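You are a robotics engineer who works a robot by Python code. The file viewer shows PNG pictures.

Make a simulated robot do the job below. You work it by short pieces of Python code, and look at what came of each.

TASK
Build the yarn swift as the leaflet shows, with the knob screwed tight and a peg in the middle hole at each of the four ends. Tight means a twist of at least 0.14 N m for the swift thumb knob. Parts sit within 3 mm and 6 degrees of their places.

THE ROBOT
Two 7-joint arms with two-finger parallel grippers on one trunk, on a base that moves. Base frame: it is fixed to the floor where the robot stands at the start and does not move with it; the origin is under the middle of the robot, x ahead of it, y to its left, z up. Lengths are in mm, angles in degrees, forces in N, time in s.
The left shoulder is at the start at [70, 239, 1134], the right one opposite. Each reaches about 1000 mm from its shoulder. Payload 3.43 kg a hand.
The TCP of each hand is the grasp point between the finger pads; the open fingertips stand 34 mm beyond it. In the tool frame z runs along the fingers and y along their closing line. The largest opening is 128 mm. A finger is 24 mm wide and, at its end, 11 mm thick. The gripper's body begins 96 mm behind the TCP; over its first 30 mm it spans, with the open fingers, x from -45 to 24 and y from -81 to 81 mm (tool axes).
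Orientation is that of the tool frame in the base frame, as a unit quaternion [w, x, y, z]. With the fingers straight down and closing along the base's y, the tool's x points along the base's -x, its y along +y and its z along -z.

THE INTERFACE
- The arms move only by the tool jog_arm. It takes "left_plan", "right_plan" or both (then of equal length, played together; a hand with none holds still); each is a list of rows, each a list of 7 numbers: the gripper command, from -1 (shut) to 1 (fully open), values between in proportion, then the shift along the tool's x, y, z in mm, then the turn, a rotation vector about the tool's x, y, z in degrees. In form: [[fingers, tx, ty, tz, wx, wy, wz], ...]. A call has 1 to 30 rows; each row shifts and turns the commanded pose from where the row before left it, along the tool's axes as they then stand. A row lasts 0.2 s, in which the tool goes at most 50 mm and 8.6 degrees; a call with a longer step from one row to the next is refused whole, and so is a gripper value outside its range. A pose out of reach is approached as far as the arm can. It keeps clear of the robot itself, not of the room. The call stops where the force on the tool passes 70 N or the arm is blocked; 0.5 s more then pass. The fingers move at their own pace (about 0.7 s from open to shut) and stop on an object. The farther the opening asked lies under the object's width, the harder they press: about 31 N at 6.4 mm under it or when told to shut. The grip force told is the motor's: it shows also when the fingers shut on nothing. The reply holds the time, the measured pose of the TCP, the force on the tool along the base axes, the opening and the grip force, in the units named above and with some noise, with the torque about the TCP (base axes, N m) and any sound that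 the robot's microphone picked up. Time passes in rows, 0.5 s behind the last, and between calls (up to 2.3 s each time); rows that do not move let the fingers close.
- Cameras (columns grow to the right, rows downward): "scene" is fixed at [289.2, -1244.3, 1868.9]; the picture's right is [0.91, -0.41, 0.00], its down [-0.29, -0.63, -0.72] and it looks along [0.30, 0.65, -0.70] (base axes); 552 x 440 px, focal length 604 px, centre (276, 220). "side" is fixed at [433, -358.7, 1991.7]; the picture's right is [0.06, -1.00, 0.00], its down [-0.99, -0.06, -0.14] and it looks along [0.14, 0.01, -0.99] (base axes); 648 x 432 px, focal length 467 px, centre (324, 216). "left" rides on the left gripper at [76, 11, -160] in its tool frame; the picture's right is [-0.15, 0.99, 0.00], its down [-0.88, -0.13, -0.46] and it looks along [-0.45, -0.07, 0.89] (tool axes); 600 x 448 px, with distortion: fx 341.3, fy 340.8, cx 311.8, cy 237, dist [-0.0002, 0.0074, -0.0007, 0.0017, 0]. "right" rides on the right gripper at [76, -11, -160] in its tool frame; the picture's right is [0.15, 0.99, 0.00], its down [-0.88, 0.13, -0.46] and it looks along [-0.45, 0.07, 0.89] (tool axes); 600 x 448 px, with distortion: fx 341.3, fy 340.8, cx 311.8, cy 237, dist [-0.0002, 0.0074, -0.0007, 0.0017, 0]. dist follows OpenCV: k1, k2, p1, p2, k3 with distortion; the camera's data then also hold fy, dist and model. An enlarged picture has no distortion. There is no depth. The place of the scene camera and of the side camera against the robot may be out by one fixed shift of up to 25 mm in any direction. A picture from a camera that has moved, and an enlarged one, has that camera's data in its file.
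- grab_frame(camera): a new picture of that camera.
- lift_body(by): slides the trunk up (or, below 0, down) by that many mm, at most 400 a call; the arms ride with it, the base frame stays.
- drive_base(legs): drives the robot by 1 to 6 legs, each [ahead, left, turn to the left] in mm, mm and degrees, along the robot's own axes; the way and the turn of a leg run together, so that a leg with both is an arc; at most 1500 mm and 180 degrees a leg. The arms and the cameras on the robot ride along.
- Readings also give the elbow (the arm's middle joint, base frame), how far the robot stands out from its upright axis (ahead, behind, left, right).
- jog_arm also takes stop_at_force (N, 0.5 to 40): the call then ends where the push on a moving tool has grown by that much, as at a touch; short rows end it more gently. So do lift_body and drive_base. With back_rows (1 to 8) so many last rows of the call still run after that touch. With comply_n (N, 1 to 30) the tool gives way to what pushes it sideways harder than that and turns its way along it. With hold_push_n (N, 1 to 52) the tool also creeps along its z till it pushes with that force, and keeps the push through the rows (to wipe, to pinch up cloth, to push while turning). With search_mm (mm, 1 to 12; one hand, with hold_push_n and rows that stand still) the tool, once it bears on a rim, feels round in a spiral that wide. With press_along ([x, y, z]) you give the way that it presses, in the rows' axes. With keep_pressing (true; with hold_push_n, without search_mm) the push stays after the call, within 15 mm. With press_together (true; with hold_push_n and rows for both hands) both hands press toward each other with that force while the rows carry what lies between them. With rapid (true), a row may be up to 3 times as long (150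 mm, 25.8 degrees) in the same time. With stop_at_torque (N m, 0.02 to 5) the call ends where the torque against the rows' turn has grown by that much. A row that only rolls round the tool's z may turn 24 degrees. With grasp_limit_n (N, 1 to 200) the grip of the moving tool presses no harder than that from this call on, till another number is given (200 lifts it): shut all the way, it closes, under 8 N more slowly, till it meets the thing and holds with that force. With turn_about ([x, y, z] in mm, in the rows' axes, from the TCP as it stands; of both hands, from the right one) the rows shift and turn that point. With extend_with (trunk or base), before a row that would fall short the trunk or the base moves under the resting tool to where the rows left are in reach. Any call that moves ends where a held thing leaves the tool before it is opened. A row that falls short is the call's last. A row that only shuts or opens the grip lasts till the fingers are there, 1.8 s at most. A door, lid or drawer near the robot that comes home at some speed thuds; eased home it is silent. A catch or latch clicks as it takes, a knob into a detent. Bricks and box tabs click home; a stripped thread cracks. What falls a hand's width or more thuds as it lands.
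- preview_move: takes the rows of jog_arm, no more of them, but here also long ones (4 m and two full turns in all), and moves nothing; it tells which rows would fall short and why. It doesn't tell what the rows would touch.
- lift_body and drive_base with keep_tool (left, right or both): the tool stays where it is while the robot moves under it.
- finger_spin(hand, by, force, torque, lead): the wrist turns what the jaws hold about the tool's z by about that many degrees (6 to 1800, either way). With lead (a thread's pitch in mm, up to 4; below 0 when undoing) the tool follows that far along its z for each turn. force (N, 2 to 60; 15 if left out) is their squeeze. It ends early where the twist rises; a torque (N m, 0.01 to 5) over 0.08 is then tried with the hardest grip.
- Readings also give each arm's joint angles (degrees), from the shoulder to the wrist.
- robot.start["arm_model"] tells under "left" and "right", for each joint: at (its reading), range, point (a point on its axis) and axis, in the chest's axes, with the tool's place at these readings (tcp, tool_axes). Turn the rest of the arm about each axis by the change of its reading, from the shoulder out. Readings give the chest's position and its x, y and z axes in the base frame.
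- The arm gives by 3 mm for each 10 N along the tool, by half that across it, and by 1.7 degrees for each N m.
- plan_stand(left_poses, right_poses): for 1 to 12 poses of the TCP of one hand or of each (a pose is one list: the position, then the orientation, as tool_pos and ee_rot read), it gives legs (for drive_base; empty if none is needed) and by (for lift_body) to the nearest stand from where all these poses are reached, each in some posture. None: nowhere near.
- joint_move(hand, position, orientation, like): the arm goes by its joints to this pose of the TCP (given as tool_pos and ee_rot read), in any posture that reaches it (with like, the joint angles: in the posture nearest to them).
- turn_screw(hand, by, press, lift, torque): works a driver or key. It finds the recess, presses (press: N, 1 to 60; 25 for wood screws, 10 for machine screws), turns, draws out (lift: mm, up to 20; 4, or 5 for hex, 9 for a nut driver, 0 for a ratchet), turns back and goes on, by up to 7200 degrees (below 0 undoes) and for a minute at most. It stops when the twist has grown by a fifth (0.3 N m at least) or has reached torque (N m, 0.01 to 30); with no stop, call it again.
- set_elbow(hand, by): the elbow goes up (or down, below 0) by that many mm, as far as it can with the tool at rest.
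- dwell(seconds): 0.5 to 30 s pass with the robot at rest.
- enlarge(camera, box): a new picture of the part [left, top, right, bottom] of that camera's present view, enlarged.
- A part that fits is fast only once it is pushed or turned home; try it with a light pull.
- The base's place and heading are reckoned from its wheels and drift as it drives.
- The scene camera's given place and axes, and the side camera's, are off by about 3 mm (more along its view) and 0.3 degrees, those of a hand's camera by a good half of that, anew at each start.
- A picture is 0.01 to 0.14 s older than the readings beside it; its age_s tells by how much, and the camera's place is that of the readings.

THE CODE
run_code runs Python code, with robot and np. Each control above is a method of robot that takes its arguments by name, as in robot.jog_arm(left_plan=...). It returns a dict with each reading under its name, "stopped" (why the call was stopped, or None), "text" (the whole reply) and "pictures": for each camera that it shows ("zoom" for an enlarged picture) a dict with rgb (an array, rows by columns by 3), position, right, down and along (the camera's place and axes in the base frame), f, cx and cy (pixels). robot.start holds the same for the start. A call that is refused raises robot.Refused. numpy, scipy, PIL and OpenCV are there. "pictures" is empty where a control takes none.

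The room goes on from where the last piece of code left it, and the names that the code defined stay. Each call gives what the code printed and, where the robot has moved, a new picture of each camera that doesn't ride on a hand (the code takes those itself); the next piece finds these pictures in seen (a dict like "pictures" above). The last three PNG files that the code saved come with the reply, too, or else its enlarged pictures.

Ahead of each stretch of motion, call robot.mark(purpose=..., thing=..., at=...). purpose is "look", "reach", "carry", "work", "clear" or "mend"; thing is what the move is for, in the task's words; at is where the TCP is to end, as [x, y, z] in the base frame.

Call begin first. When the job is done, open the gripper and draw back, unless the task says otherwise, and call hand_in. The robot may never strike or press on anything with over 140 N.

Request:
begin()

```text
The code runs in /workdir/runs/start0.
t: 0.0
left_tool_pos: [625.3, -75.1, 1102.4]
left_ee_rot: [-0.001, -0.001, 1.0, 0.001]
left_force: [-0.4, -0.6, 0.1]
left_ft_torque: [0.0, -0.02, -0.01]
left_opening: 128.0
left_grasp_force: 0.0
left_joint angles: [96.7, -0.5, -65.3, 70.0, 87.9, -115.3, 71.6]
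left_elbow: [496.9, 205.4, 1197.7]
right_tool_pos: [421.5, -553.4, 1052.5]
right_ee_rot: [-0.001, 0.0, 1.0, 0.0]
right_force: [-1.0, -0.1, -0.2]
right_ft_torque: [-0.02, 0.02, -0.02]
right_opening: 127.8
right_grasp_force: 0.0
right_joint angles: [4.1, 107.7, 5.2, 111.4, 109.7, -91.9, 22.0]
right_elbow: [92.5, -648.6, 1266.8]
trunk travel left (down, up): [-614.0, 326.0]
robot x, y, heading: [-2.8, 2.2, 0.1]
stands out: [676.0, 299.0, 305.0, 730.0]
chest position: [4.7, -3.2, 1133.8]
chest axes: [[1.0, 0.0, -0.0035], [0.0, 1.0, 0.0024], [0.0035, -0.0024, 1.0]]
at 0 s; pictures: scene, side
```

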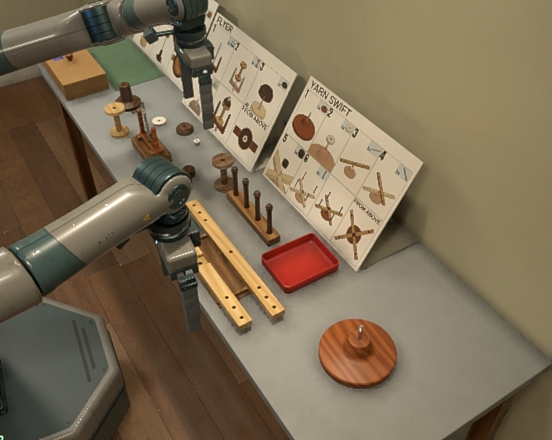

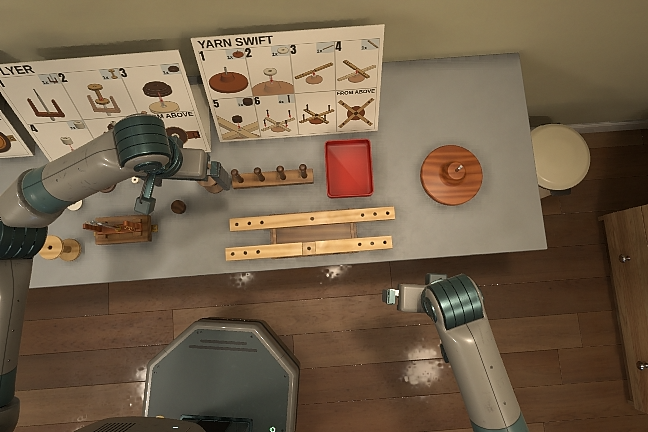

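```python
from PIL import Image
def sv(p,name):
    Image.fromarray(np.asarray(p['rgb']).astype(np.uint8)).save(name)
r=robot.enlarge(camera='side',box=[185,20,395,150]); print(r['text']); p=r['pictures']['zoom']; print({k:v for k,v in p.items() if k!='rgb'}, p['rgb'].shape); sv(p,'a.png')
r=robot.enlarge(camera='side',box=[190,35,295,105]); sv(r['pictures']['zoom'],'b.png')
r=robot.enlarge(camera='side',box=[285,30,390,100]); sv(r['pictures']['zoom'],'c.png')
print(robot.start.keys()); print(robot.start['arm_model'])
```

```text
3.09 times; it has an f, cx and cy of its own
{'position': array([ 433. , -358.7, 1991.7]), 'right': array([ 0.0583, -0.9983,  0.    ]), 'down': array([-0.9879, -0.0577, -0.1441]), 'along': array([ 0.1438,  0.0084, -0.9896]), 'f': 1441.1, 'cx': 428.9, 'cy': 620.2, 'age_s': 0.081} (432, 648, 3)
dict_keys(['stopped', 'text', 't', 'left_tool_pos', 'left_ee_rot', 'left_force', 'left_ft_torque', 'left_opening', 'left_grasp_force', 'left_joint angles', 'left_elbow', 'right_tool_pos', 'right_ee_rot', 'right_force', 'right_ft_torque', 'right_opening', 'right_grasp_force', 'right_joint angles', 'right_elbow', 'trunk travel left (down, up)', 'robot x, y, heading', 'stands out', 'chest position', 'chest axes', 'pictures', 'arm_model'])
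{'left': {'at': [96.71, -0.53, -65.28, 70.02, 87.87, -115.31, 71.58], 'range': [[-66.0, 170.0], [-23.0, 147.0], [-147.0, 147.0], [2.0, 144.0], [-164.0, 164.0], [-115.0, 115.0], [-172.0, 172.0]], 'point': [[66.0, 166.0, 0.2], [66.0, 242.1, 0.0], [193.6, 241.0, 15.5], [489.4, 208.7, 65.2], [551.1, 126.3, 110.8], [616.1, -69.5, 209.7], [616.4, -69.8, 154.7]], 'axis': [[0.0, -1.0, 0.0024], [-0.1203, 0.0024, 0.9927], [-0.9927, 0.009, -0.1203], [0.1055, -0.4203, -0.9013], [-0.2841, 0.8558, -0.4323], [-0.9484, -0.3171, -0.0044], [-0.0059, 0.0037, 1.0]], 'slides': [False, False, False, False, False, False, False], 'tcp': [617.5, -70.4, -26.3], 'tool_axes': [[-1.0, -0.0012, -0.0059], [-0.0012, 1.0, -0.0037], [0.0059, -0.0037, -1.0]]}, 'right': {'at': [4.08, 107.68, 5.21, 111.44, 109.72, -91.92, 21.96], 'range': [[-66.0, 170.0], [-23.0, 147.0], [-147.0, 147.0], [2.0, 144.0], [-164.0, 164.0], [-115.0, 115.0], [-172.0, 172.0]], 'point': [[66.0, -160.6, 1.0], [66.0, -236.8, 1.2], [63.1, -359.1, 40.4], [88.5, -643.7, 137.1], [199.4, -632.0, 152.4], [411.5, -546.4, 161.0], [411.8, -546.6, 106.0]], 'axis': [[0.0, -1.0, 0.0024], [-0.9972, -0.0002, -0.0746], [-0.0227, -0.952, 0.3052], [-0.1612, 0.3047, 0.9387], [0.9267, 0.374, 0.0378], [0.374, -0.9274, 0.0059], [0.0062, -0.0039, -1.0]], 'slides': [False, False, False, False, False, False, False], 'tcp': [413.0, -547.3, -75.0], 'tool_axes': [[-1.0, -0.0001, -0.0062], [-0.0001, 1.0, -0.0039], [0.0062, -0.0039, -1.0]]}}
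at 0 s; pictures: a.png, b.png, c.png
```

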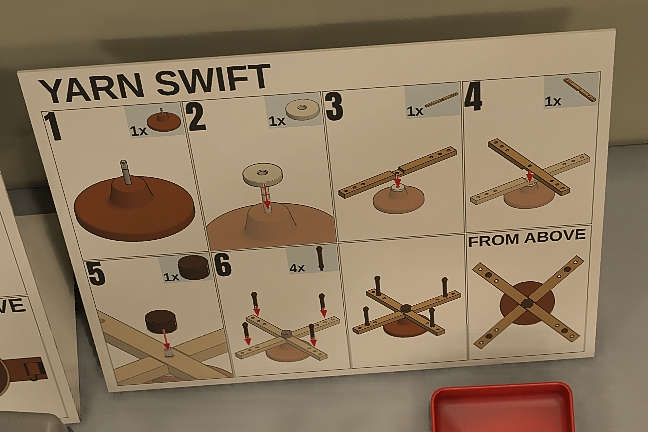

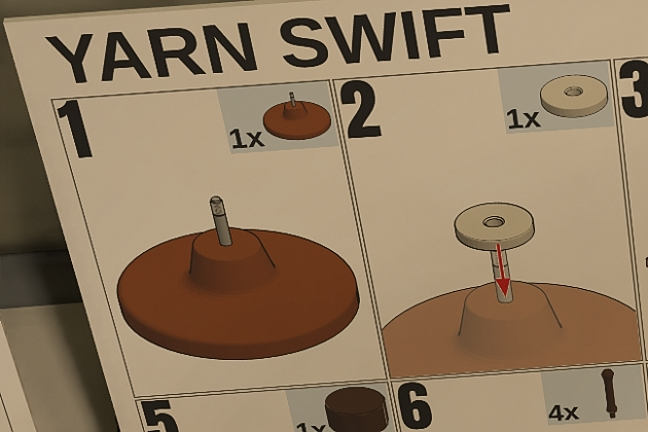

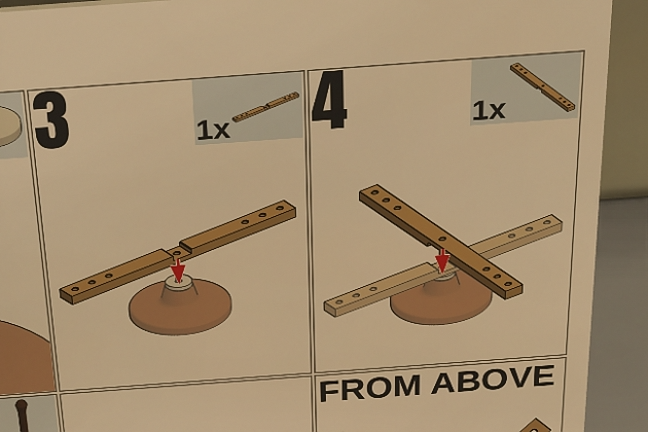

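```python
def Z(cam,box,name):
    r=robot.enlarge(camera=cam,box=box); p=r['pictures']['zoom']; sv(p,name); return p
Z('side',[205,88,300,145],'a.png')
Z('side',[290,80,385,143],'b.png')
Z('side',[20,130,260,290],'c.png')
```

```text
at 0 s; pictures: a.png, b.png, c.png
```

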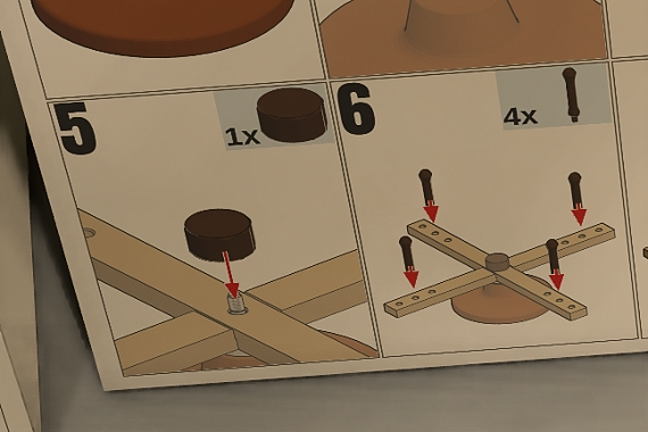

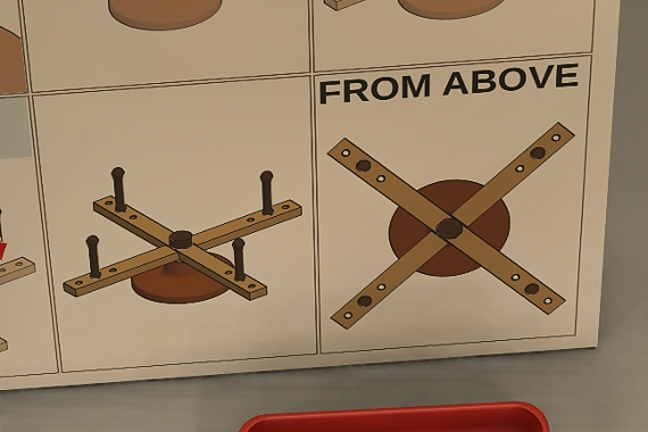

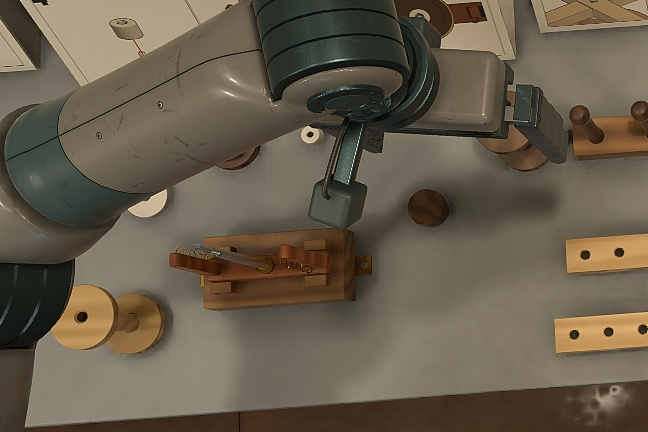

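```python
Z('scene',[90,70,270,214],'a.png')
Z('scene',[170,140,380,340],'b.png')
Z('scene',[130,0,330,160],'c.png')
```

```text
at 0 s; pictures: a.png, b.png, c.png
```

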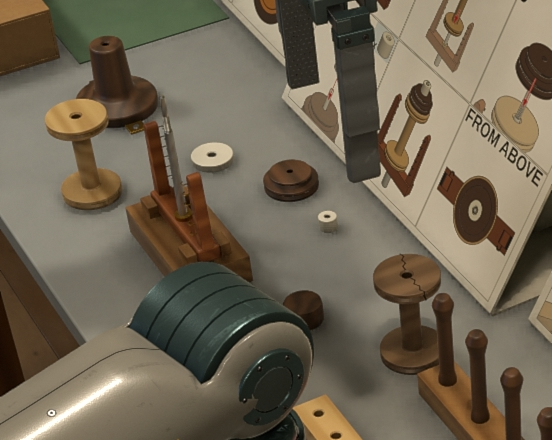

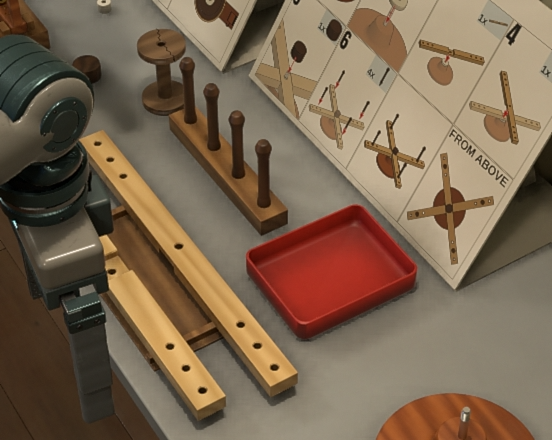

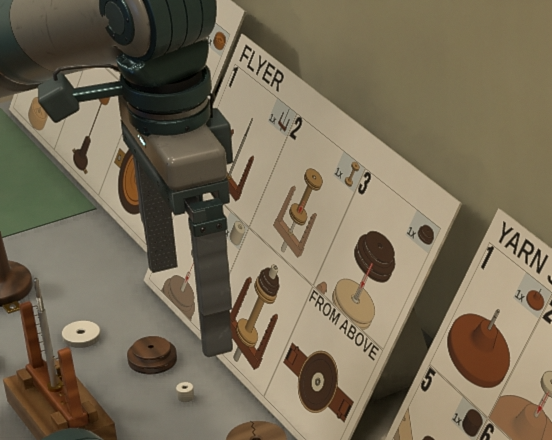

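```python
def G(cam,name):
    r=robot.grab_frame(camera=cam); p=r['pictures'][cam]; sv(p,name); return p
pl=G('left','a.png'); pr=G('right','b.png')
print({k:v for k,v in pl.items() if k!='rgb'})
print({k:v for k,v in pr.items() if k!='rgb'})
Z('scene',[0,0,230,180],'c.png')
```

```text
{'position': array([ 549.1,  -63.8, 1261.7]), 'right': array([ 1.464e-01,  9.892e-01, -8.000e-04]), 'down': array([ 0.8809, -0.13  ,  0.4551]), 'along': array([ 0.4501, -0.0674, -0.8904]), 'f': 341.3, 'cx': 311.8, 'cy': 237.0, 'fy': 340.8, 'dist': array([-0.0002,  0.0074, -0.0007,  0.0017,  0.    ]), 'model': 'radial', 'age_s': 0.051}
{'position': array([ 344.6, -563.7, 1211.9]), 'right': array([-0.1458,  0.9893,  0.0014]), 'down': array([0.8818, 0.1293, 0.4536]), 'along': array([ 0.4485,  0.0674, -0.8912]), 'f': 341.3, 'cx': 311.8, 'cy': 237.0, 'fy': 340.8, 'dist': array([-0.0002,  0.0074, -0.0007,  0.0017,  0.    ]), 'model': 'radial', 'age_s': 0.038}
at 0 s; pictures: a.png, b.png, c.png
```

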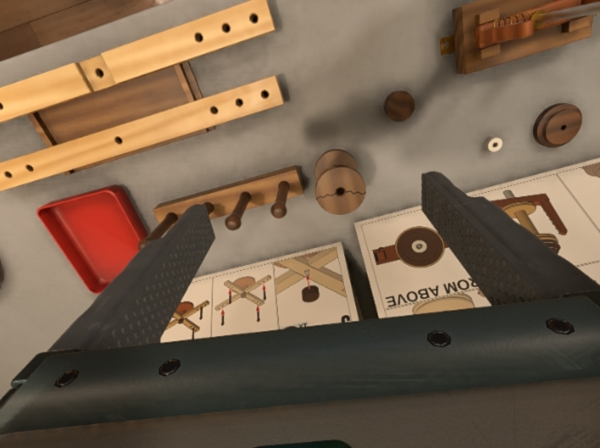

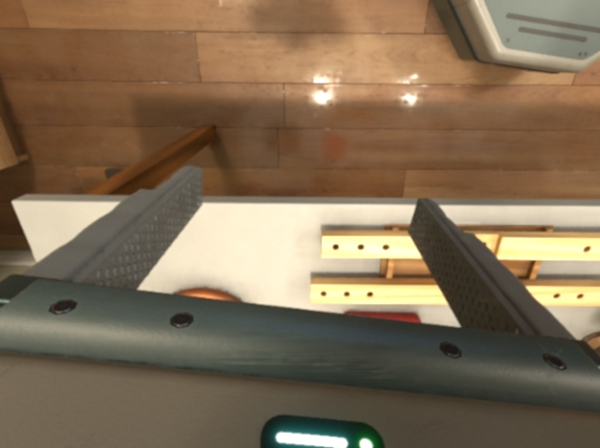

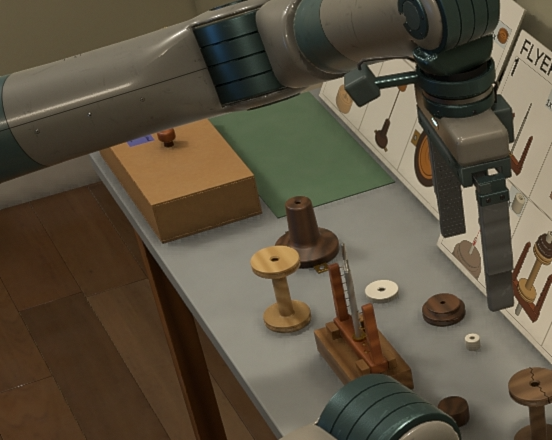

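```python
import cv2
from scipy.spatial.transform import Rotation as Rot
def ray(p,u,v):
    if 'dist' in p and p.get('dist') is not None:
        K=np.array([[p['f'],0,p['cx']],[0,p.get('fy',p['f']),p['cy']],[0,0,1]])
        x,y=cv2.undistortPoints(np.array([[[u,v]]],float),K,np.array(p['dist'],float))[0,0]
    else:
        x=(u-p['cx'])/p['f']; y=(v-p['cy'])/p.get('fy',p['f'])
    d=np.array(p['along'])+x*np.array(p['right'])+y*np.array(p['down'])
    return np.array(p['position'],float), d/np.linalg.norm(d)
def atz(p,u,v,z,sh=0):
    o,d=ray(p,u,v); o=o+sh; return o+d*(z-o[2])/d[2]
def proj(p,X,sh=0):
    d=np.array(X,float)-np.array(p['position'])-sh
    z=d@p['along']; x=d@p['right']/z; y=d@p['down']/z
    if 'dist' in p and p.get('dist') is not None:
        k1,k2,p1,p2,k3=p['dist']; r2=x*x+y*y; s=1+k1*r2+k2*r2*r2+k3*r2**3
        x,y=x*s+2*p1*x*y+p2*(r2+2*x*x), y*s+p1*(r2+2*y*y)+2*p2*x*y
    return np.array([p['cx']+p['f']*x, p['cy']+p.get('fy',p['f'])*y])
def tri(rays):
    A=np.zeros((3,3)); b=np.zeros(3)
    for o,d in rays:
        M=np.eye(3)-np.outer(d,d); A+=M; b+=M@o
    X=np.linalg.solve(A,b)
    return X,[round(float(np.linalg.norm(np.cross(X-o,d))),2) for o,d in rays]
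np.set_printoptions(precision=2,suppress=True,linewidth=160)
zs_arm=Z('side',[218,180,402,290],'a.png')
zl_arm=Z('left',[0,0,300,224],'b.png')
zr_arm=Z('right',[300,180,600,360],'c.png')
for p in (zs_arm,zl_arm,zr_arm): print({k:v for k,v in p.items() if k!='rgb'})
```

```text
{'position': array([ 433. , -358.7, 1991.7]), 'right': array([ 0.06, -1.  ,  0.  ]), 'down': array([-0.99, -0.06, -0.14]), 'along': array([ 0.14,  0.01, -0.99]), 'f': 1644.7, 'cx': 373.3, 'cy': 149.1, 'age_s': 0.081}
{'position': array([ 549.1,  -63.8, 1261.7]), 'right': array([ 0.15,  0.99, -0.  ]), 'down': array([ 0.88, -0.13,  0.46]), 'along': array([ 0.45, -0.07, -0.89]), 'f': 681.2, 'cx': 622.8, 'cy': 472.2, 'age_s': 0.051}
{'position': array([ 344.6, -563.7, 1211.9]), 'right': array([-0.15,  0.99,  0.  ]), 'down': array([0.88, 0.13, 0.45]), 'along': array([ 0.45,  0.07, -0.89]), 'f': 687.4, 'cx': 23.8, 'cy': 156.7, 'age_s': 0.038}
at 0 s; pictures: a.png, b.png, c.png
```

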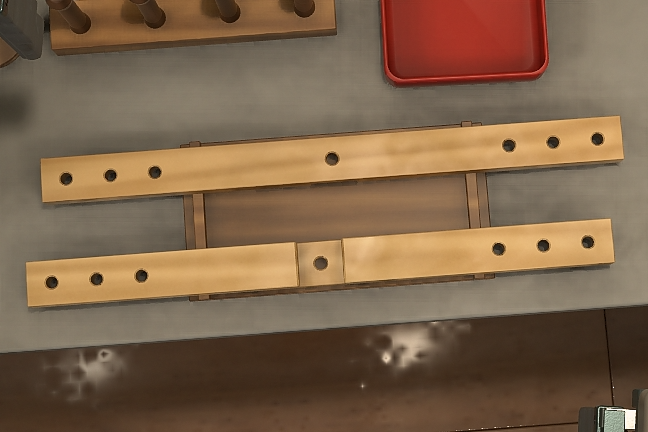

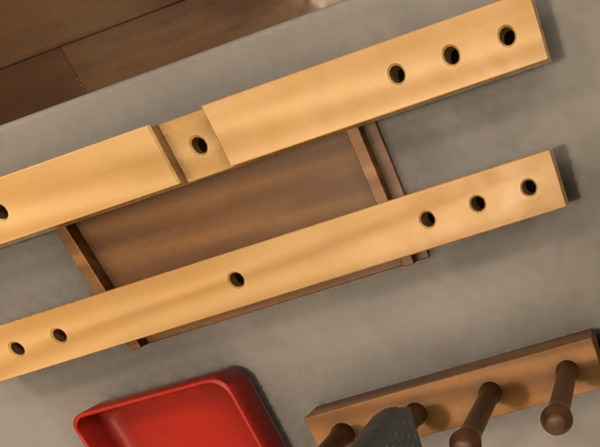

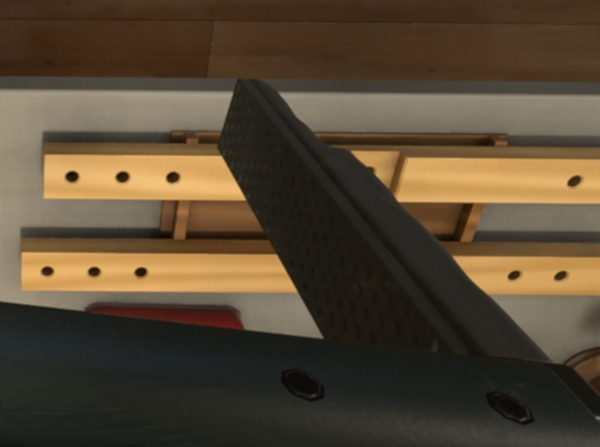

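```python
zc_arm=Z('scene',[170,190,330,340],'a.png')
zc_base=Z('scene',[310,305,410,395],'b.png')
zs_base=Z('side',[400,138,508,210],'c.png')
```

```text
at 0 s; pictures: a.png, b.png, c.png
```

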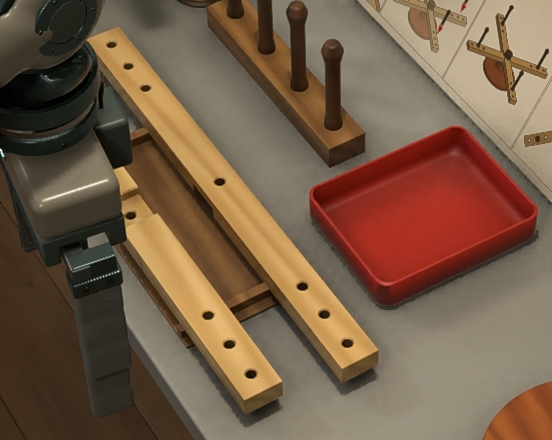

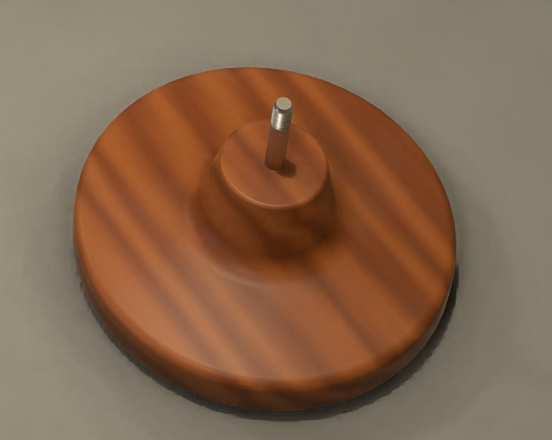

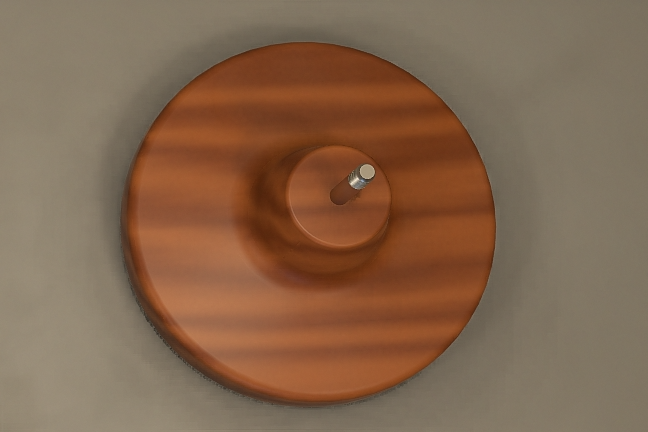

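```python
zc_peg=Z('scene',[200,150,310,250],'a.png')
zs_peg=Z('side',[218,140,326,212],'b.png')
zl_peg=Z('left',[130,130,380,290],'c.png')
```

```text
at 0 s; pictures: a.png, b.png, c.png
```

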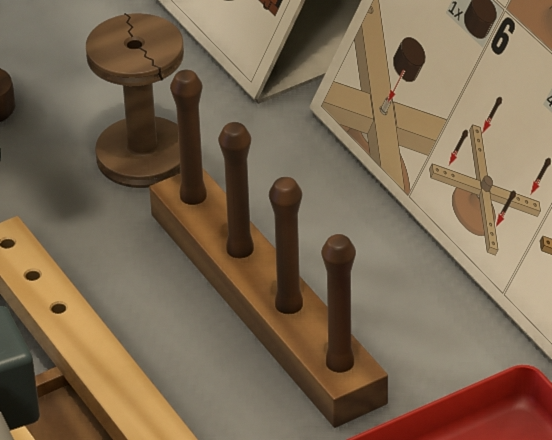

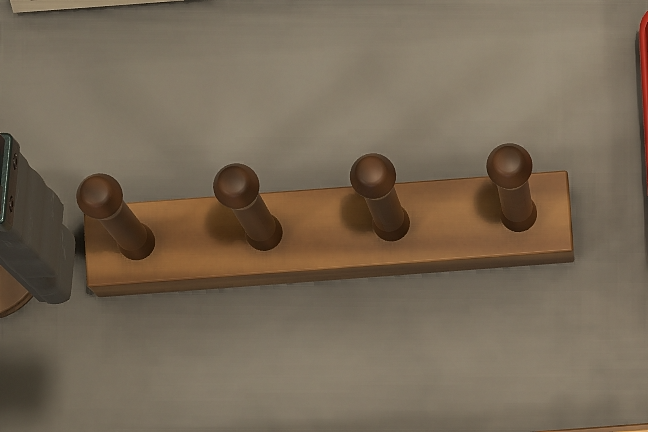

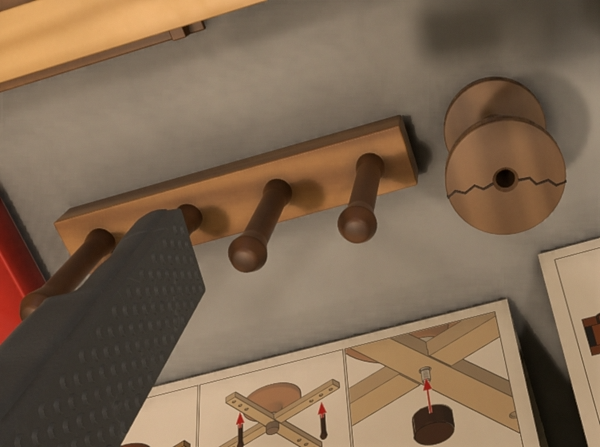

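```python
zc_sm=Z('scene',[125,105,225,185],'a.png')
zs_sm=Z('side',[60,160,200,250],'b.png')
zl_sm=Z('left',[370,30,600,200],'c.png')
```

```text
at 0 s; pictures: a.png, b.png, c.png
```

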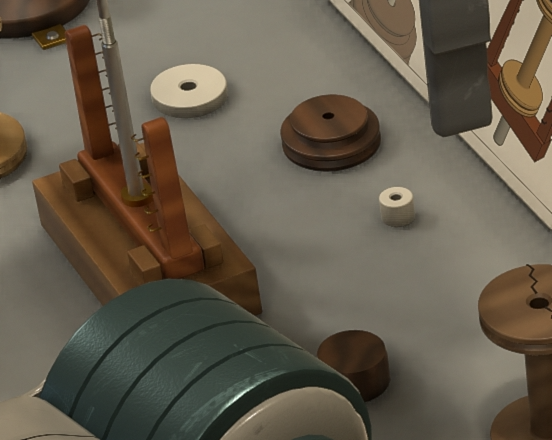

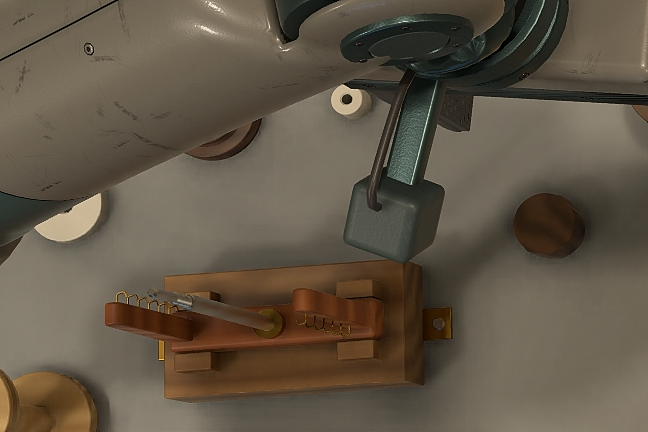

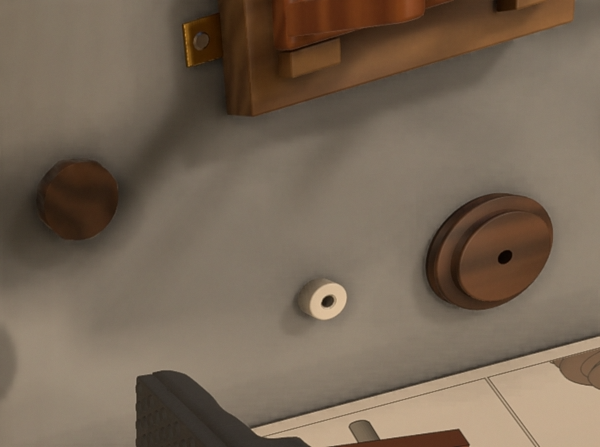

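```python
from scipy.optimize import least_squares
obs=[]
def add(cam,p,d):
    for k,uv in d.items(): obs.append((cam,p,k,np.array(uv,float)))
add('side',zs_arm,dict(B1=(66,179),B2=(110.5,175.5),B3=(154.5,172.5),Bc=(332,159),B4=(508.5,145.5),B5=(553,142.5),B6=(597.5,139),A1=(52,282.5),A2=(96.5,279),A3=(141,276),Ac=(320.5,263),A4=(498.5,249),A5=(543,245.5),A6=(587.5,242)))
add('left',zl_arm,dict(A1=(507,35),A2=(451.5,55),A3=(397,74),Ac=(199,144.5),B1=(529,187),B2=(477.5,203),B3=(428,219),Bc=(236.5,279.5),B4=(59.5,335),B5=(17,348)))
add('right',zr_arm,dict(A6=(72,176.5),A5=(122.5,177),A4=(173,177.5),A3=(574.5,181),B6=(47,271.5),B5=(94,272),B4=(140.5,272),B3=(514,275),B2=(560,275.5)))
add('scene',zc_arm,dict(B1=(111.5,45),B2=(128,66),B3=(145.5,88),Bc=(219,182),B4=(302,286),B5=(324,314),B6=(347,343),Ac=(131,215.5),A4=(208,315),A5=(229,344),A6=(251,374)))
add('scene',zc_sm,dict(bead=(395.5,197),whorl=(328.5,116),knob=(352,351)))
add('left',zl_sm,dict(bead=(328,301),whorl=(505,257),knob=(79,200.5)))
add('side',zs_sm,dict(bead=(346,99),knob=(545,222)))
add('scene',zc_peg,dict(spool=(134,44.5),P1=(186,87),P2=(234.5,139),P3=(285.5,194),P4=(338.5,252)))
add('left',zl_peg,dict(spool=(505.5,178.5),P1=(357,224),P2=(247.5,253)))
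add('side',zs_peg,dict(P1=(99.5,196),P2=(236.5,186),P3=(373,176),P4=(509,166)))
add('scene',zc_base,dict(tip=(283.5,104),hub=(274.5,163)))
add('side',zs_base,dict(tip=(367,172),hub=(338.5,196.5)))
cams=['side','scene','left','right']; names=sorted({o[2] for o in obs})
X0={n:tri([ray(o[1],*o[3]) for o in obs if o[2]==n]) for n in names}
for n in names: print(n,X0[n])
def adj(p,dp,dr):
    R=Rot.from_rotvec(np.radians(dr)).as_matrix(); q=dict(p)
    q['position']=np.array(p['position'])+dp
    for k in('right','down','along'): q[k]=R@np.array(p[k])
    return q
def res(x):
    sh=x[:3]; c=x[3:27].reshape(4,6); P=x[27:].reshape(-1,3); r=list(sh/15)
    for i in range(4):
        s=(3,.3) if i<2 else (1.6,.2)
        r+=list(c[i,:3]/s[0])+list(c[i,3:]/s[1])
    for cam,p,n,uv in obs:
        i=cams.index(cam); q=adj(p,c[i,:3]+(sh if i<2 else 0),c[i,3:])
        r+=list((proj(q,P[names.index(n)])-uv)/0.7)
    return np.array(r)
x0=np.concatenate([np.zeros(27)]+[X0[n][0] for n in names])
s=least_squares(res,x0); x=s.x
print(s.cost,x[:3],x[3:27].reshape(4,6))
PT={n:x[27+3*i:30+3*i] for i,n in enumerate(names)}
for n in names: print(n,PT[n])
CAL={c:(x[3+6*i:6+6*i]+(x[:3] if i<2 else 0),x[6+6*i:9+6*i]) for i,c in enumerate(cams)}
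def C(cam,p): return adj(p,*CAL[cam])
```

```text
A1 (array([ 494.92, -122.81,  803.57]), [0.14, 0.14])
A2 (array([ 499.63, -155.55,  807.38]), [0.45, 0.45])
A3 (array([ 504.08, -186.17,  827.09]), [4.29, 3.25, 2.22])
A4 (array([ 536.07, -441.08,  828.97]), [0.53, 2.7, 2.26])
A5 (array([ 540.53, -472.51,  828.45]), [0.56, 2.65, 2.17])
A6 (array([ 545.11, -504.02,  827.76]), [0.69, 2.63, 2.04])
Ac (array([ 520.28, -314.47,  814.5 ]), [1.48, 2.73, 2.27])
B1 (array([ 569.89, -126.48,  821.55]), [3.73, 4.54, 3.35])
B2 (array([ 573.9, -158.6,  826.3]), [4.11, 4.66, 2.94, 3.56])
B3 (array([ 578.23, -190.1 ,  826.15]), [3.98, 4.61, 3.02, 3.35])
B4 (array([ 612.59, -444.14,  827.34]), [2.42, 3.59, 2.04, 2.76])
B5 (array([ 616.71, -475.83,  827.72]), [2.53, 3.44, 2.23, 2.71])
B6 (array([ 619.17, -508.15,  829.55]), [0.7, 2.6, 2.08])
Bc (array([ 595.29, -318.11,  824.52]), [2.19, 4.42, 3.03])
P1 (array([ 685.83, -126.07,  901.1 ]), [3.66, 6.39, 4.18])
P2 (array([ 693.04, -180.76,  901.73]), [3.31, 5.98, 3.95])
P3 (array([ 696.55, -238.45,  905.27]), [0.53, 0.53])
P4 (array([ 704.12, -292.15,  904.59]), [0.35, 0.35])
bead (array([672.5 , 151.28, 809.39]), [4.41, 8.04, 5.27])
hub (array([ 731.88, -672.02,  856.58]), [0.97, 0.97])
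knob (array([608.69,  32.22, 811.43]), [3.67, 5.86, 5.23])
spool (array([682.08, -50.43, 880.46]), [4.8, 4.8])
tip (array([ 731.75, -671.98,  897.25]), [0.77, 0.77])
whorl (array([666.95, 247.14, 800.4 ]), [5.04, 5.04])
8.71340968678668 [ 2.19  3.62 12.85] [[ 0.35  0.94  2.83 -0.02 -0.    0.02]
 [-0.26 -0.79 -2.31 -0.09  0.15 -0.3 ]
 [-0.82 -0.45 -0.66 -0.07  0.05  0.07]
 [ 0.8   0.41  0.51  0.05 -0.12 -0.03]]
A1 [ 496.84 -120.49  829.06]
A2 [ 501.38 -152.22  829.32]
A3 [ 505.61 -183.92  829.78]
A4 [ 539.68 -438.31  830.49]
A5 [ 544.   -470.06  830.38]
A6 [ 548.44 -501.81  830.04]
Ac [ 522.67 -311.28  820.87]
B1 [ 572.27 -124.3   829.41]
B2 [ 576.45 -156.21  829.96]
B3 [ 580.76 -187.67  829.77]
B4 [ 614.96 -442.13  830.25]
B5 [ 619.07 -473.89  830.55]
B6 [ 623.43 -505.84  830.61]
Bc [ 597.82 -315.07  829.98]
P1 [ 688.63 -123.31  905.97]
P2 [ 695.87 -177.93  906.29]
P3 [ 703.24 -232.66  906.67]
P4 [ 710.66 -287.05  906.36]
bead [676.43 155.94 810.77]
hub [ 736.96 -670.74  860.62]
knob [611.06  33.75 818.52]
spool [683.26 -51.45 886.77]
tip [ 736.85 -670.71  901.63]
whorl [666.4  236.2  814.34]
at 0 s; pictures: none, as the robot has not moved
```

```python
S0=robot.start['pictures']['side']; C0=robot.start['pictures']['scene']
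def T(*a):
    return tri([ray(C(c,p),u,v) for c,p,u,v in a])
print('table far right corner',T(('side',S0,520,53),('scene',C0,551,362)))
print('table near right corner',T(('side',S0,547,249.5),('right',pr,11,202)))
print('leaflet BR',T(('side',S0,378,130.5),('scene',C0,358,271)))
print('leaflet TR',T(('side',S0,385,25),('scene',C0,424,162)))
print('leaflet TL',T(('side',S0,190.5,38),('scene',C0,311,76)))
print('leaflet BL',T(('side',S0,220,142),('scene',C0,263,176),('left',pl,341,242)))
print('rack top corner',T(('side',zs_peg,573,250),('scene',zc_peg,334,401)))
print('rack bottom corner',T(('side',zs_peg,574,262),('scene',zc_peg,335,425)))
print('washer',T(('side',zs_sm,67,208),('scene',zc_sm,188.5,86)))
print('flyer tip',T(('side',zs_sm,153,294),('scene',C0,139.5,102)))
print('flyer prong L',T(('side',zs_sm,112,316),('scene',zc_sm,78,31)))
print('flyer prong R',T(('side',zs_sm,299,301),('scene',zc_sm,155,123)))
print('flyer stand corner top',T(('side',zs_sm,406,262),('scene',zc_sm,256,268),('left',zl_sm,251,115)))
print('flyer stand corner bottom',T(('side',zs_sm,421,264),('scene',zc_sm,261,312),('left',zl_sm,227,114)))
for nm,uv in dict(edgeL=(30,288),edgeM=(300,268),edgeR=(547,249.5)).items(): print(nm,atz(C('side',S0),*uv,798))
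zc_w=Z('scene',[144,108,174,132],'a.png')
zl_k=Z('left',[365,80,435,132],'b.png')
zs_leafpeg=Z('side',[275,95,305,115],'c.png')
```

```text
table far right corner (array([1091.23, -853.76,  804.07]), [1.79, 1.79])
table near right corner (array([ 558.58, -923.  ,  801.18]), [1.79, 1.79])
leaflet BR (array([ 851.1 , -475.17,  805.84]), [1.94, 1.94])
leaflet TR (array([ 998.66, -454.04, 1066.57]), [1.3, 1.3])
leaflet TL (array([ 944.07,  -34.98, 1062.43]), [0.51, 0.51])
leaflet BL (array([795.57, -55.6 , 797.4 ]), [1.46, 1.22, 1.69])
rack top corner (array([ 696.15, -311.89,  821.05]), [0.11, 0.11])
rack bottom corner (array([ 695.71, -312.1 ,  801.87]), [0.58, 0.58])
washer (array([606.38, 307.3 , 806.39]), [1.05, 1.05])
flyer tip (array([538.51, 167.6 , 975.89]), [3.61, 3.61])
flyer prong L (array([536.39, 214.9 , 919.14]), [0.85, 0.85])
flyer prong R (array([549.42, 121.27, 919.05]), [0.68, 0.68])
flyer stand corner top (array([584.43, 105.42, 828.8 ]), [1.47, 0.86, 0.99])
flyer stand corner bottom (array([585.49, 107.49, 798.72]), [0.8, 0.65, 0.28])
edgeL [381.25 395.88 798.  ]
edgeM [ 472.62 -290.45  798.  ]
edgeR [ 557.75 -925.98  798.  ]
at 0 s; pictures: a.png, b.png, c.png
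```

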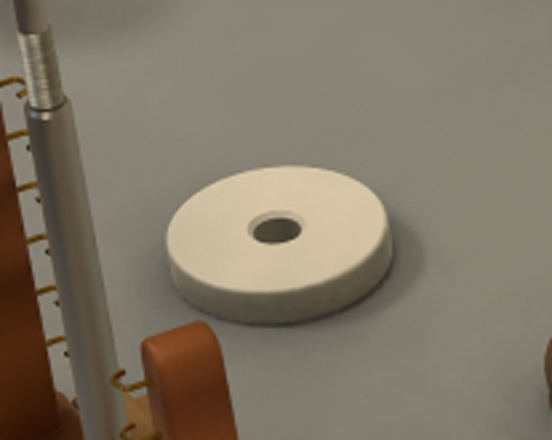

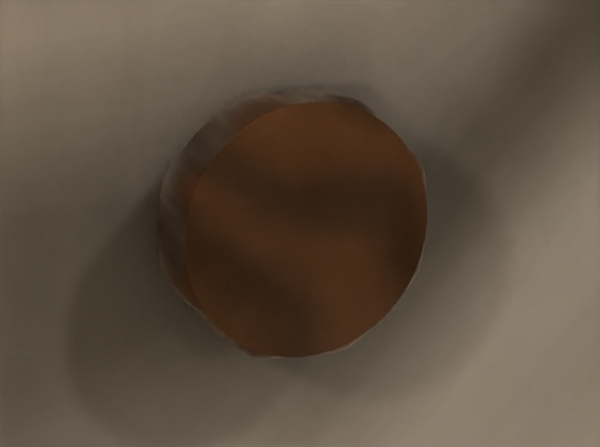

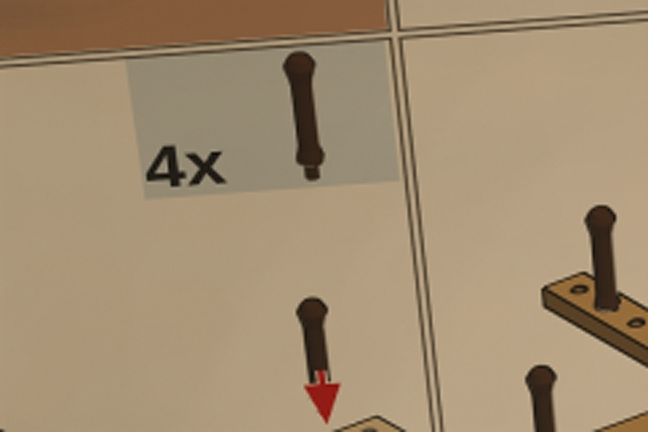

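```python
q=C('scene',zc_w)
for uv in [(276.5,227.5),(167,243),(390,216),(248,229),(305,225),(252,231),(301,228)]: print(uv,atz(q,*uv,806))
for z in (806,800,799,798): print(z,proj(q,[607-3.8,308-18.6,z]))
q=C('left',zl_k)
for uv in [(186,240),(427,210),(310,101),(295,357)]: print(uv,atz(q,*uv,819))
from scipy.interpolate import PchipInterpolator
from scipy.spatial.transform import Slerp
last=robot.start
def Rq(qw): return Rot.from_quat([qw[1],qw[2],qw[3],qw[0]])
def qR(R): x,y,z,w=R.as_quat(); return [w,x,y,z]
def pose(h,r=None):
    r=r or last; return np.array(r[h+'_tool_pos'],float),Rq(r[h+'_ee_rot'])
RD=Rot.from_quat([0,1,0,0])
def Ry(yaw): return Rot.from_euler('z',yaw,degrees=True)*RD
def gv(mm): return float(np.clip(mm/64-1,-1,1))
def curve(pts,rad=40,n=12):
    pts=[np.array(p,float) for p in pts]; out=[pts[0]]
    for a,b,c in zip(pts,pts[1:],pts[2:]):
        l1=np.linalg.norm(b-a); l2=np.linalg.norm(c-b)
        r1=min(rad,l1*.5); r2=min(rad,l2*.5)
        p=b+(a-b)/l1*r1; q=b+(c-b)/l2*r2
        for t in np.linspace(0,1,n): out.append((1-t)**2*p+2*t*(1-t)*b+t*t*q)
    out.append(pts[-1]); return np.array(out)
def prof(n):
    if n<=2: w=np.ones(n)
    else:
        i=np.arange(n); k=min(3,n/2); w=np.minimum(1,np.minimum(i+.7,n-1-i+.5)/k)
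    return np.concatenate([[0],np.cumsum(w)/w.sum()])
def mkrows(P,Rs,gs):
    rows=[]
    for i in range(1,len(P)):
        rows.append([float(gs[i-1])]+list(map(float,Rs[i-1].inv().apply(P[i]-P[i-1])))+list(map(float,(Rs[i-1].inv()*Rs[i]).as_rotvec(degrees=True))))
    return rows
def plan(h,wps,R1,g,n=None,vmax=46,wmax=8.2,rad=40,rs=(0,1),start=None,g0=None,gat=0):
    p0,R0=start or pose(h)
    c=curve([p0]+list(wps),rad); L=np.concatenate([[0],np.cumsum(np.linalg.norm(np.diff(c,axis=0),axis=1))])+np.arange(len(c))*1e-9
    sl=Slerp([0,1],Rot.concatenate([R0,R1]))
    for m in ([n] if n else range(1,61)):
        s=prof(m); P=np.stack([np.interp(s*L[-1],L,c[:,k]) for k in range(3)],1)
        Rs=[sl(float(np.clip((t-rs[0])/(rs[1]-rs[0]),0,1))) for t in s]
        gs=[g if (g0 is None or s[i]>=gat) else g0 for i in range(m)]
        rows=mkrows(P,Rs,gs); a=np.array(rows)
        if np.linalg.norm(a[:,1:4],axis=1).max()<=vmax and np.linalg.norm(a[:,4:],axis=1).max()<=wmax: break
    return rows
def show(r=None,hs=('left','right')):
    r=r or last
    print('t',r['t'],'stopped:',r['stopped'])
    for h in hs:
        p,R=pose(h,r); print(h,p,'rot',(R*RD.inv()).as_euler('zyx',degrees=True),'F',r[h+'_force'],'T',r[h+'_ft_torque'],'open',r[h+'_opening'],'grip',r[h+'_grasp_force'],'J',r[h+'_joint angles'])
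def jog(**k):
    global last
    last=robot.jog_arm(**k); return last
rows=plan('left',[(610,290,1010),(607,308,915)],Ry(0),gv(62),rad=120)
print(len(rows)); print(robot.preview_move(left_plan=rows)['text'])
```

```text
(276.5, 227.5) [607.64 308.68 806.  ]
(167, 243) [587.13 312.54 806.  ]
(390, 216) [628.52 303.21 806.  ]
(248, 229) [602.53 310.5  806.  ]
(305, 225) [612.84 307.18 806.  ]
(252, 231) [603.04 309.54 806.  ]
(301, 228) [611.85 306.55 806.  ]
806 [283.74 286.38]
800 [288.02 312.41]
799 [288.73 316.74]
798 [289.45 321.06]
(186, 240) [609.83  17.68 819.  ]
(427, 210) [610.75  51.51 819.  ]
(310, 101) [594.07  35.58 819.  ]
(295, 357) [628.05  32.49 819.  ]
13
every row is in reach
at 0 s; pictures: scene, side
```

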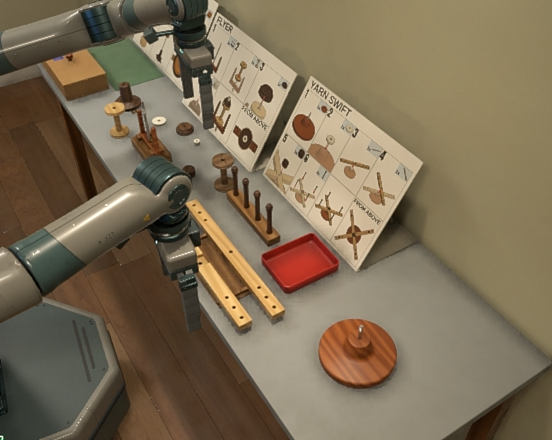

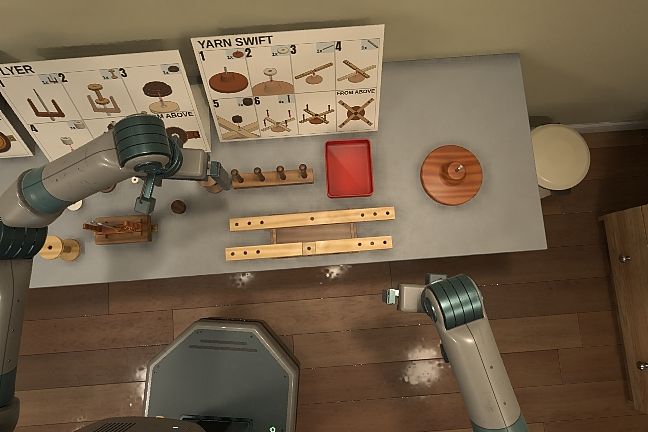

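```python
robot.mark(purpose='reach',thing='washer',at=[607,308,834])
rows=plan('left',[(610,295,1020),(607.5,308.5,900)],Ry(0),gv(62),rad=120)
jog(left_plan=rows); show()
p1=G('left','a.png')
print(proj(C('left',p1),[607.6,308.7,807]))
u,v=proj(C('left',p1),[607.6,308.7,807])
z1=Z('left',[int(u-80),int(v-60),int(u+80),int(v+60)],'b.png')
zs_w=Z('side',[20,160,128,232],'c.png')
```

```text
t 4.0 stopped: None
left [607.4 306.9 898.8] rot [ 0.   -0.11 -0.  ] F [0.4, -0.8, 0.0] T [0.01, -0.03, 0.0] open 61.8 grip 0.1 J [88.0, 50.6, -86.4, 101.9, 89.0, -92.0, 51.2]
right [ 421.4 -553.3 1052.6] rot [-0.    0.23  0.11] F [0.6, 0.5, 0.2] T [0.01, 0.01, -0.01] open 127.8 grip 0.1 J [4.0, 107.5, 5.1, 111.1, 109.6, -92.0, 21.7]
[314.2  178.86]
at 4 s; pictures: scene, side, a.png, b.png, c.png
```

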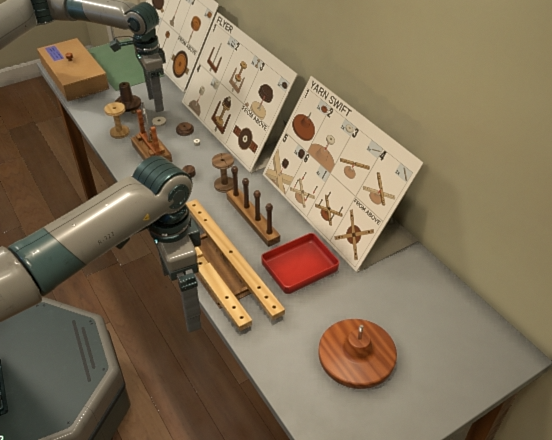

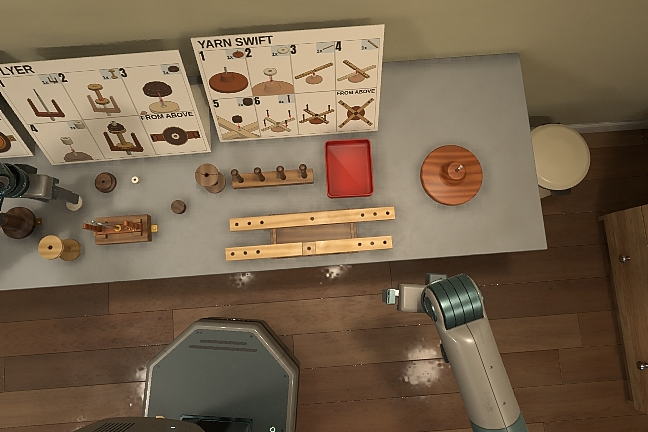

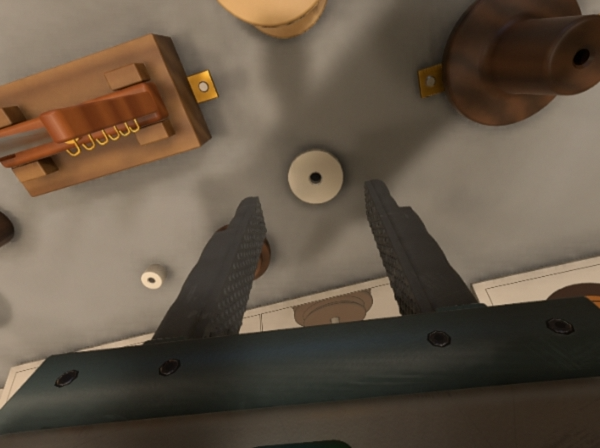

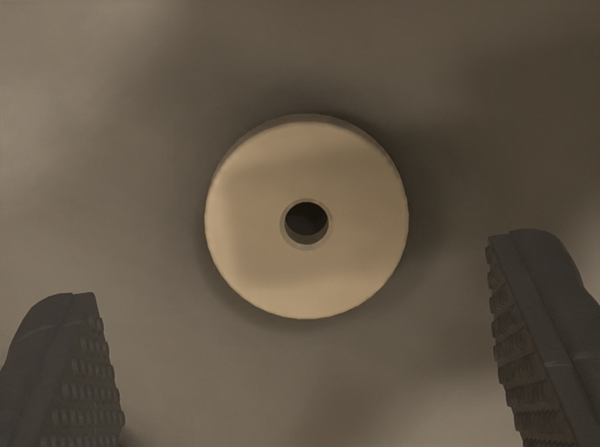

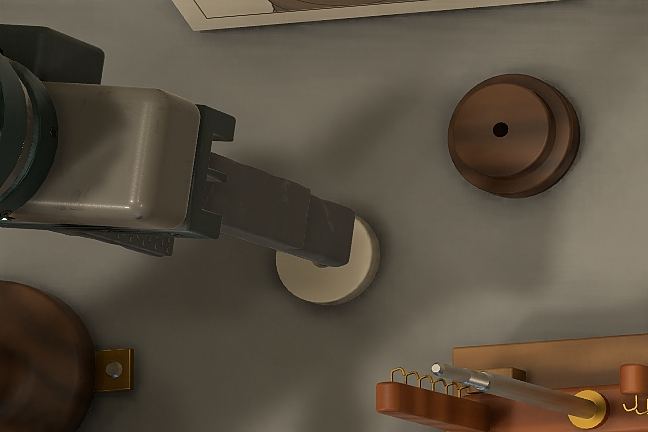

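```python
print(T(('left',z1,306,224),('scene',zc_w,276.5,227.5)))
print(atz(z1,306,224,807),atz(z1,205,224,807),atz(z1,409,222,807))
print('bead',T(('left',p1,151.5,280),('left',zl_sm,328,301)))
print('bolt',T(('left',p1,430,81),('side',zs_w,113,369)))
from PIL import ImageDraw
def over(p,pts,name,q=None,col=(0,255,0)):
    im=Image.fromarray(np.asarray(p['rgb']).astype(np.uint8)); d=ImageDraw.Draw(im)
    for X in pts:
        u,v=proj(q or p,X); d.line([u-4,v,u+4,v],fill=col); d.line([u,v-4,u,v+4],fill=col)
    im.save(name)
def tips(h):
    p,R=pose(h); o=last[h+'_opening']/2
    return [p+R.apply([x,s*(o+t),34]) for x in(-12,12) for s in(-1,1) for t in (0,11)]
zc=Z('scene',[135,85,185,130],'a.png'); over(zc,tips('left'),'a.png',C('scene',zc))
over(z1,tips('left'),'b.png'); over(zs_w,tips('left'),'c.png',C('side',zs_w))
```

```text
(array([607.8 , 309.75, 805.24]), [0.06, 0.06])
[608.46 310.44 807.  ] [605.44 289.88 807.  ] [611.11 331.45 807.  ]
bead (array([676.26, 155.48, 811.58]), [0.09, 0.09])
bolt (array([552.53, 397.14, 800.1 ]), [0.33, 0.33])
at 4 s; pictures: a.png, b.png, c.png
```

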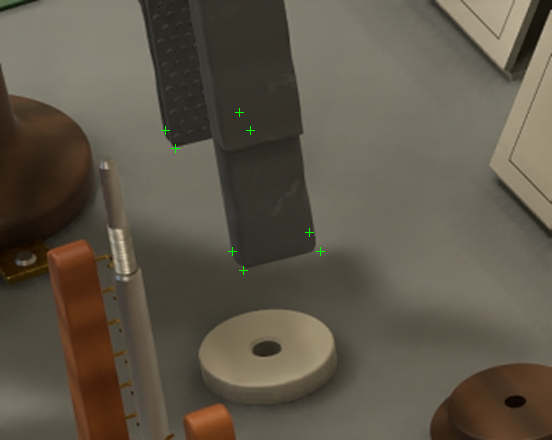

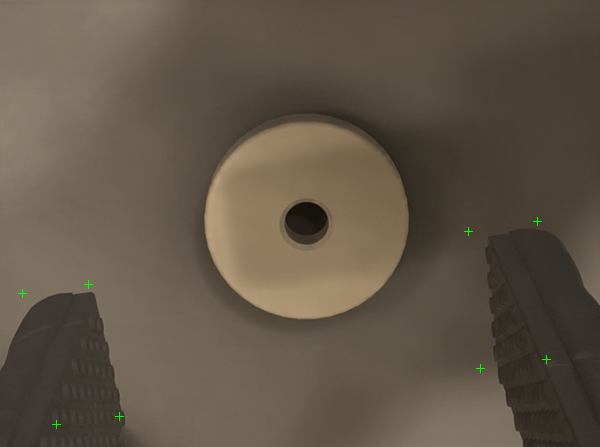

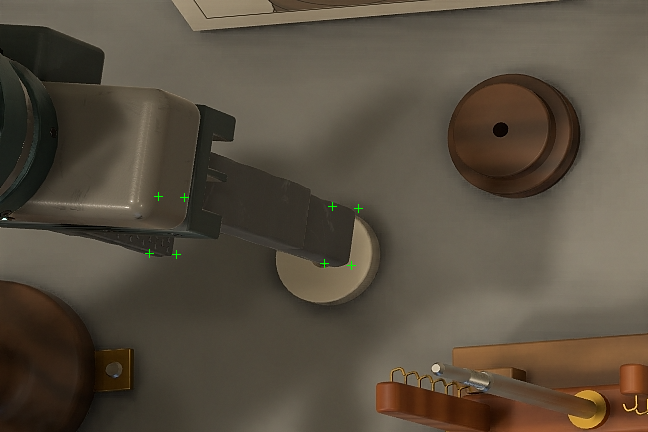

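```python
rows=plan('left',[(607.2,308.3,833.5)],Ry(0),gv(62),n=5)
jog(left_plan=rows); show(hs=['left'])
if abs(last['left_force'][2])<3:
    jog(left_plan=[[-1,0,0,0,0,0,0]]); show(hs=['left'])
z2=Z('left',[235,150,395,270],'a.png')
zc=Z('scene',[135,95,185,135],'b.png')
```

```text
t 5.5 stopped: None
left [607.3 310.9 835.2] rot [ 0.   -0.11 -0.  ] F [-0.6, 0.2, -0.3] T [-0.01, -0.02, -0.05] open 61.8 grip 0.0 J [83.0, 50.5, -89.4, 100.9, 84.6, -86.0, 50.6]
t 6.4 stopped: None
left [607.3 310.7 835.4] rot [-0.    0.11  0.11] F [-0.2, -0.5, 0.5] T [-0.03, -0.01, -0.03] open 40.5 grip 31.0 J [83.1, 50.4, -89.4, 100.9, 84.6, -86.2, 50.6]
at 6 s; pictures: scene, side, a.png, b.png
```

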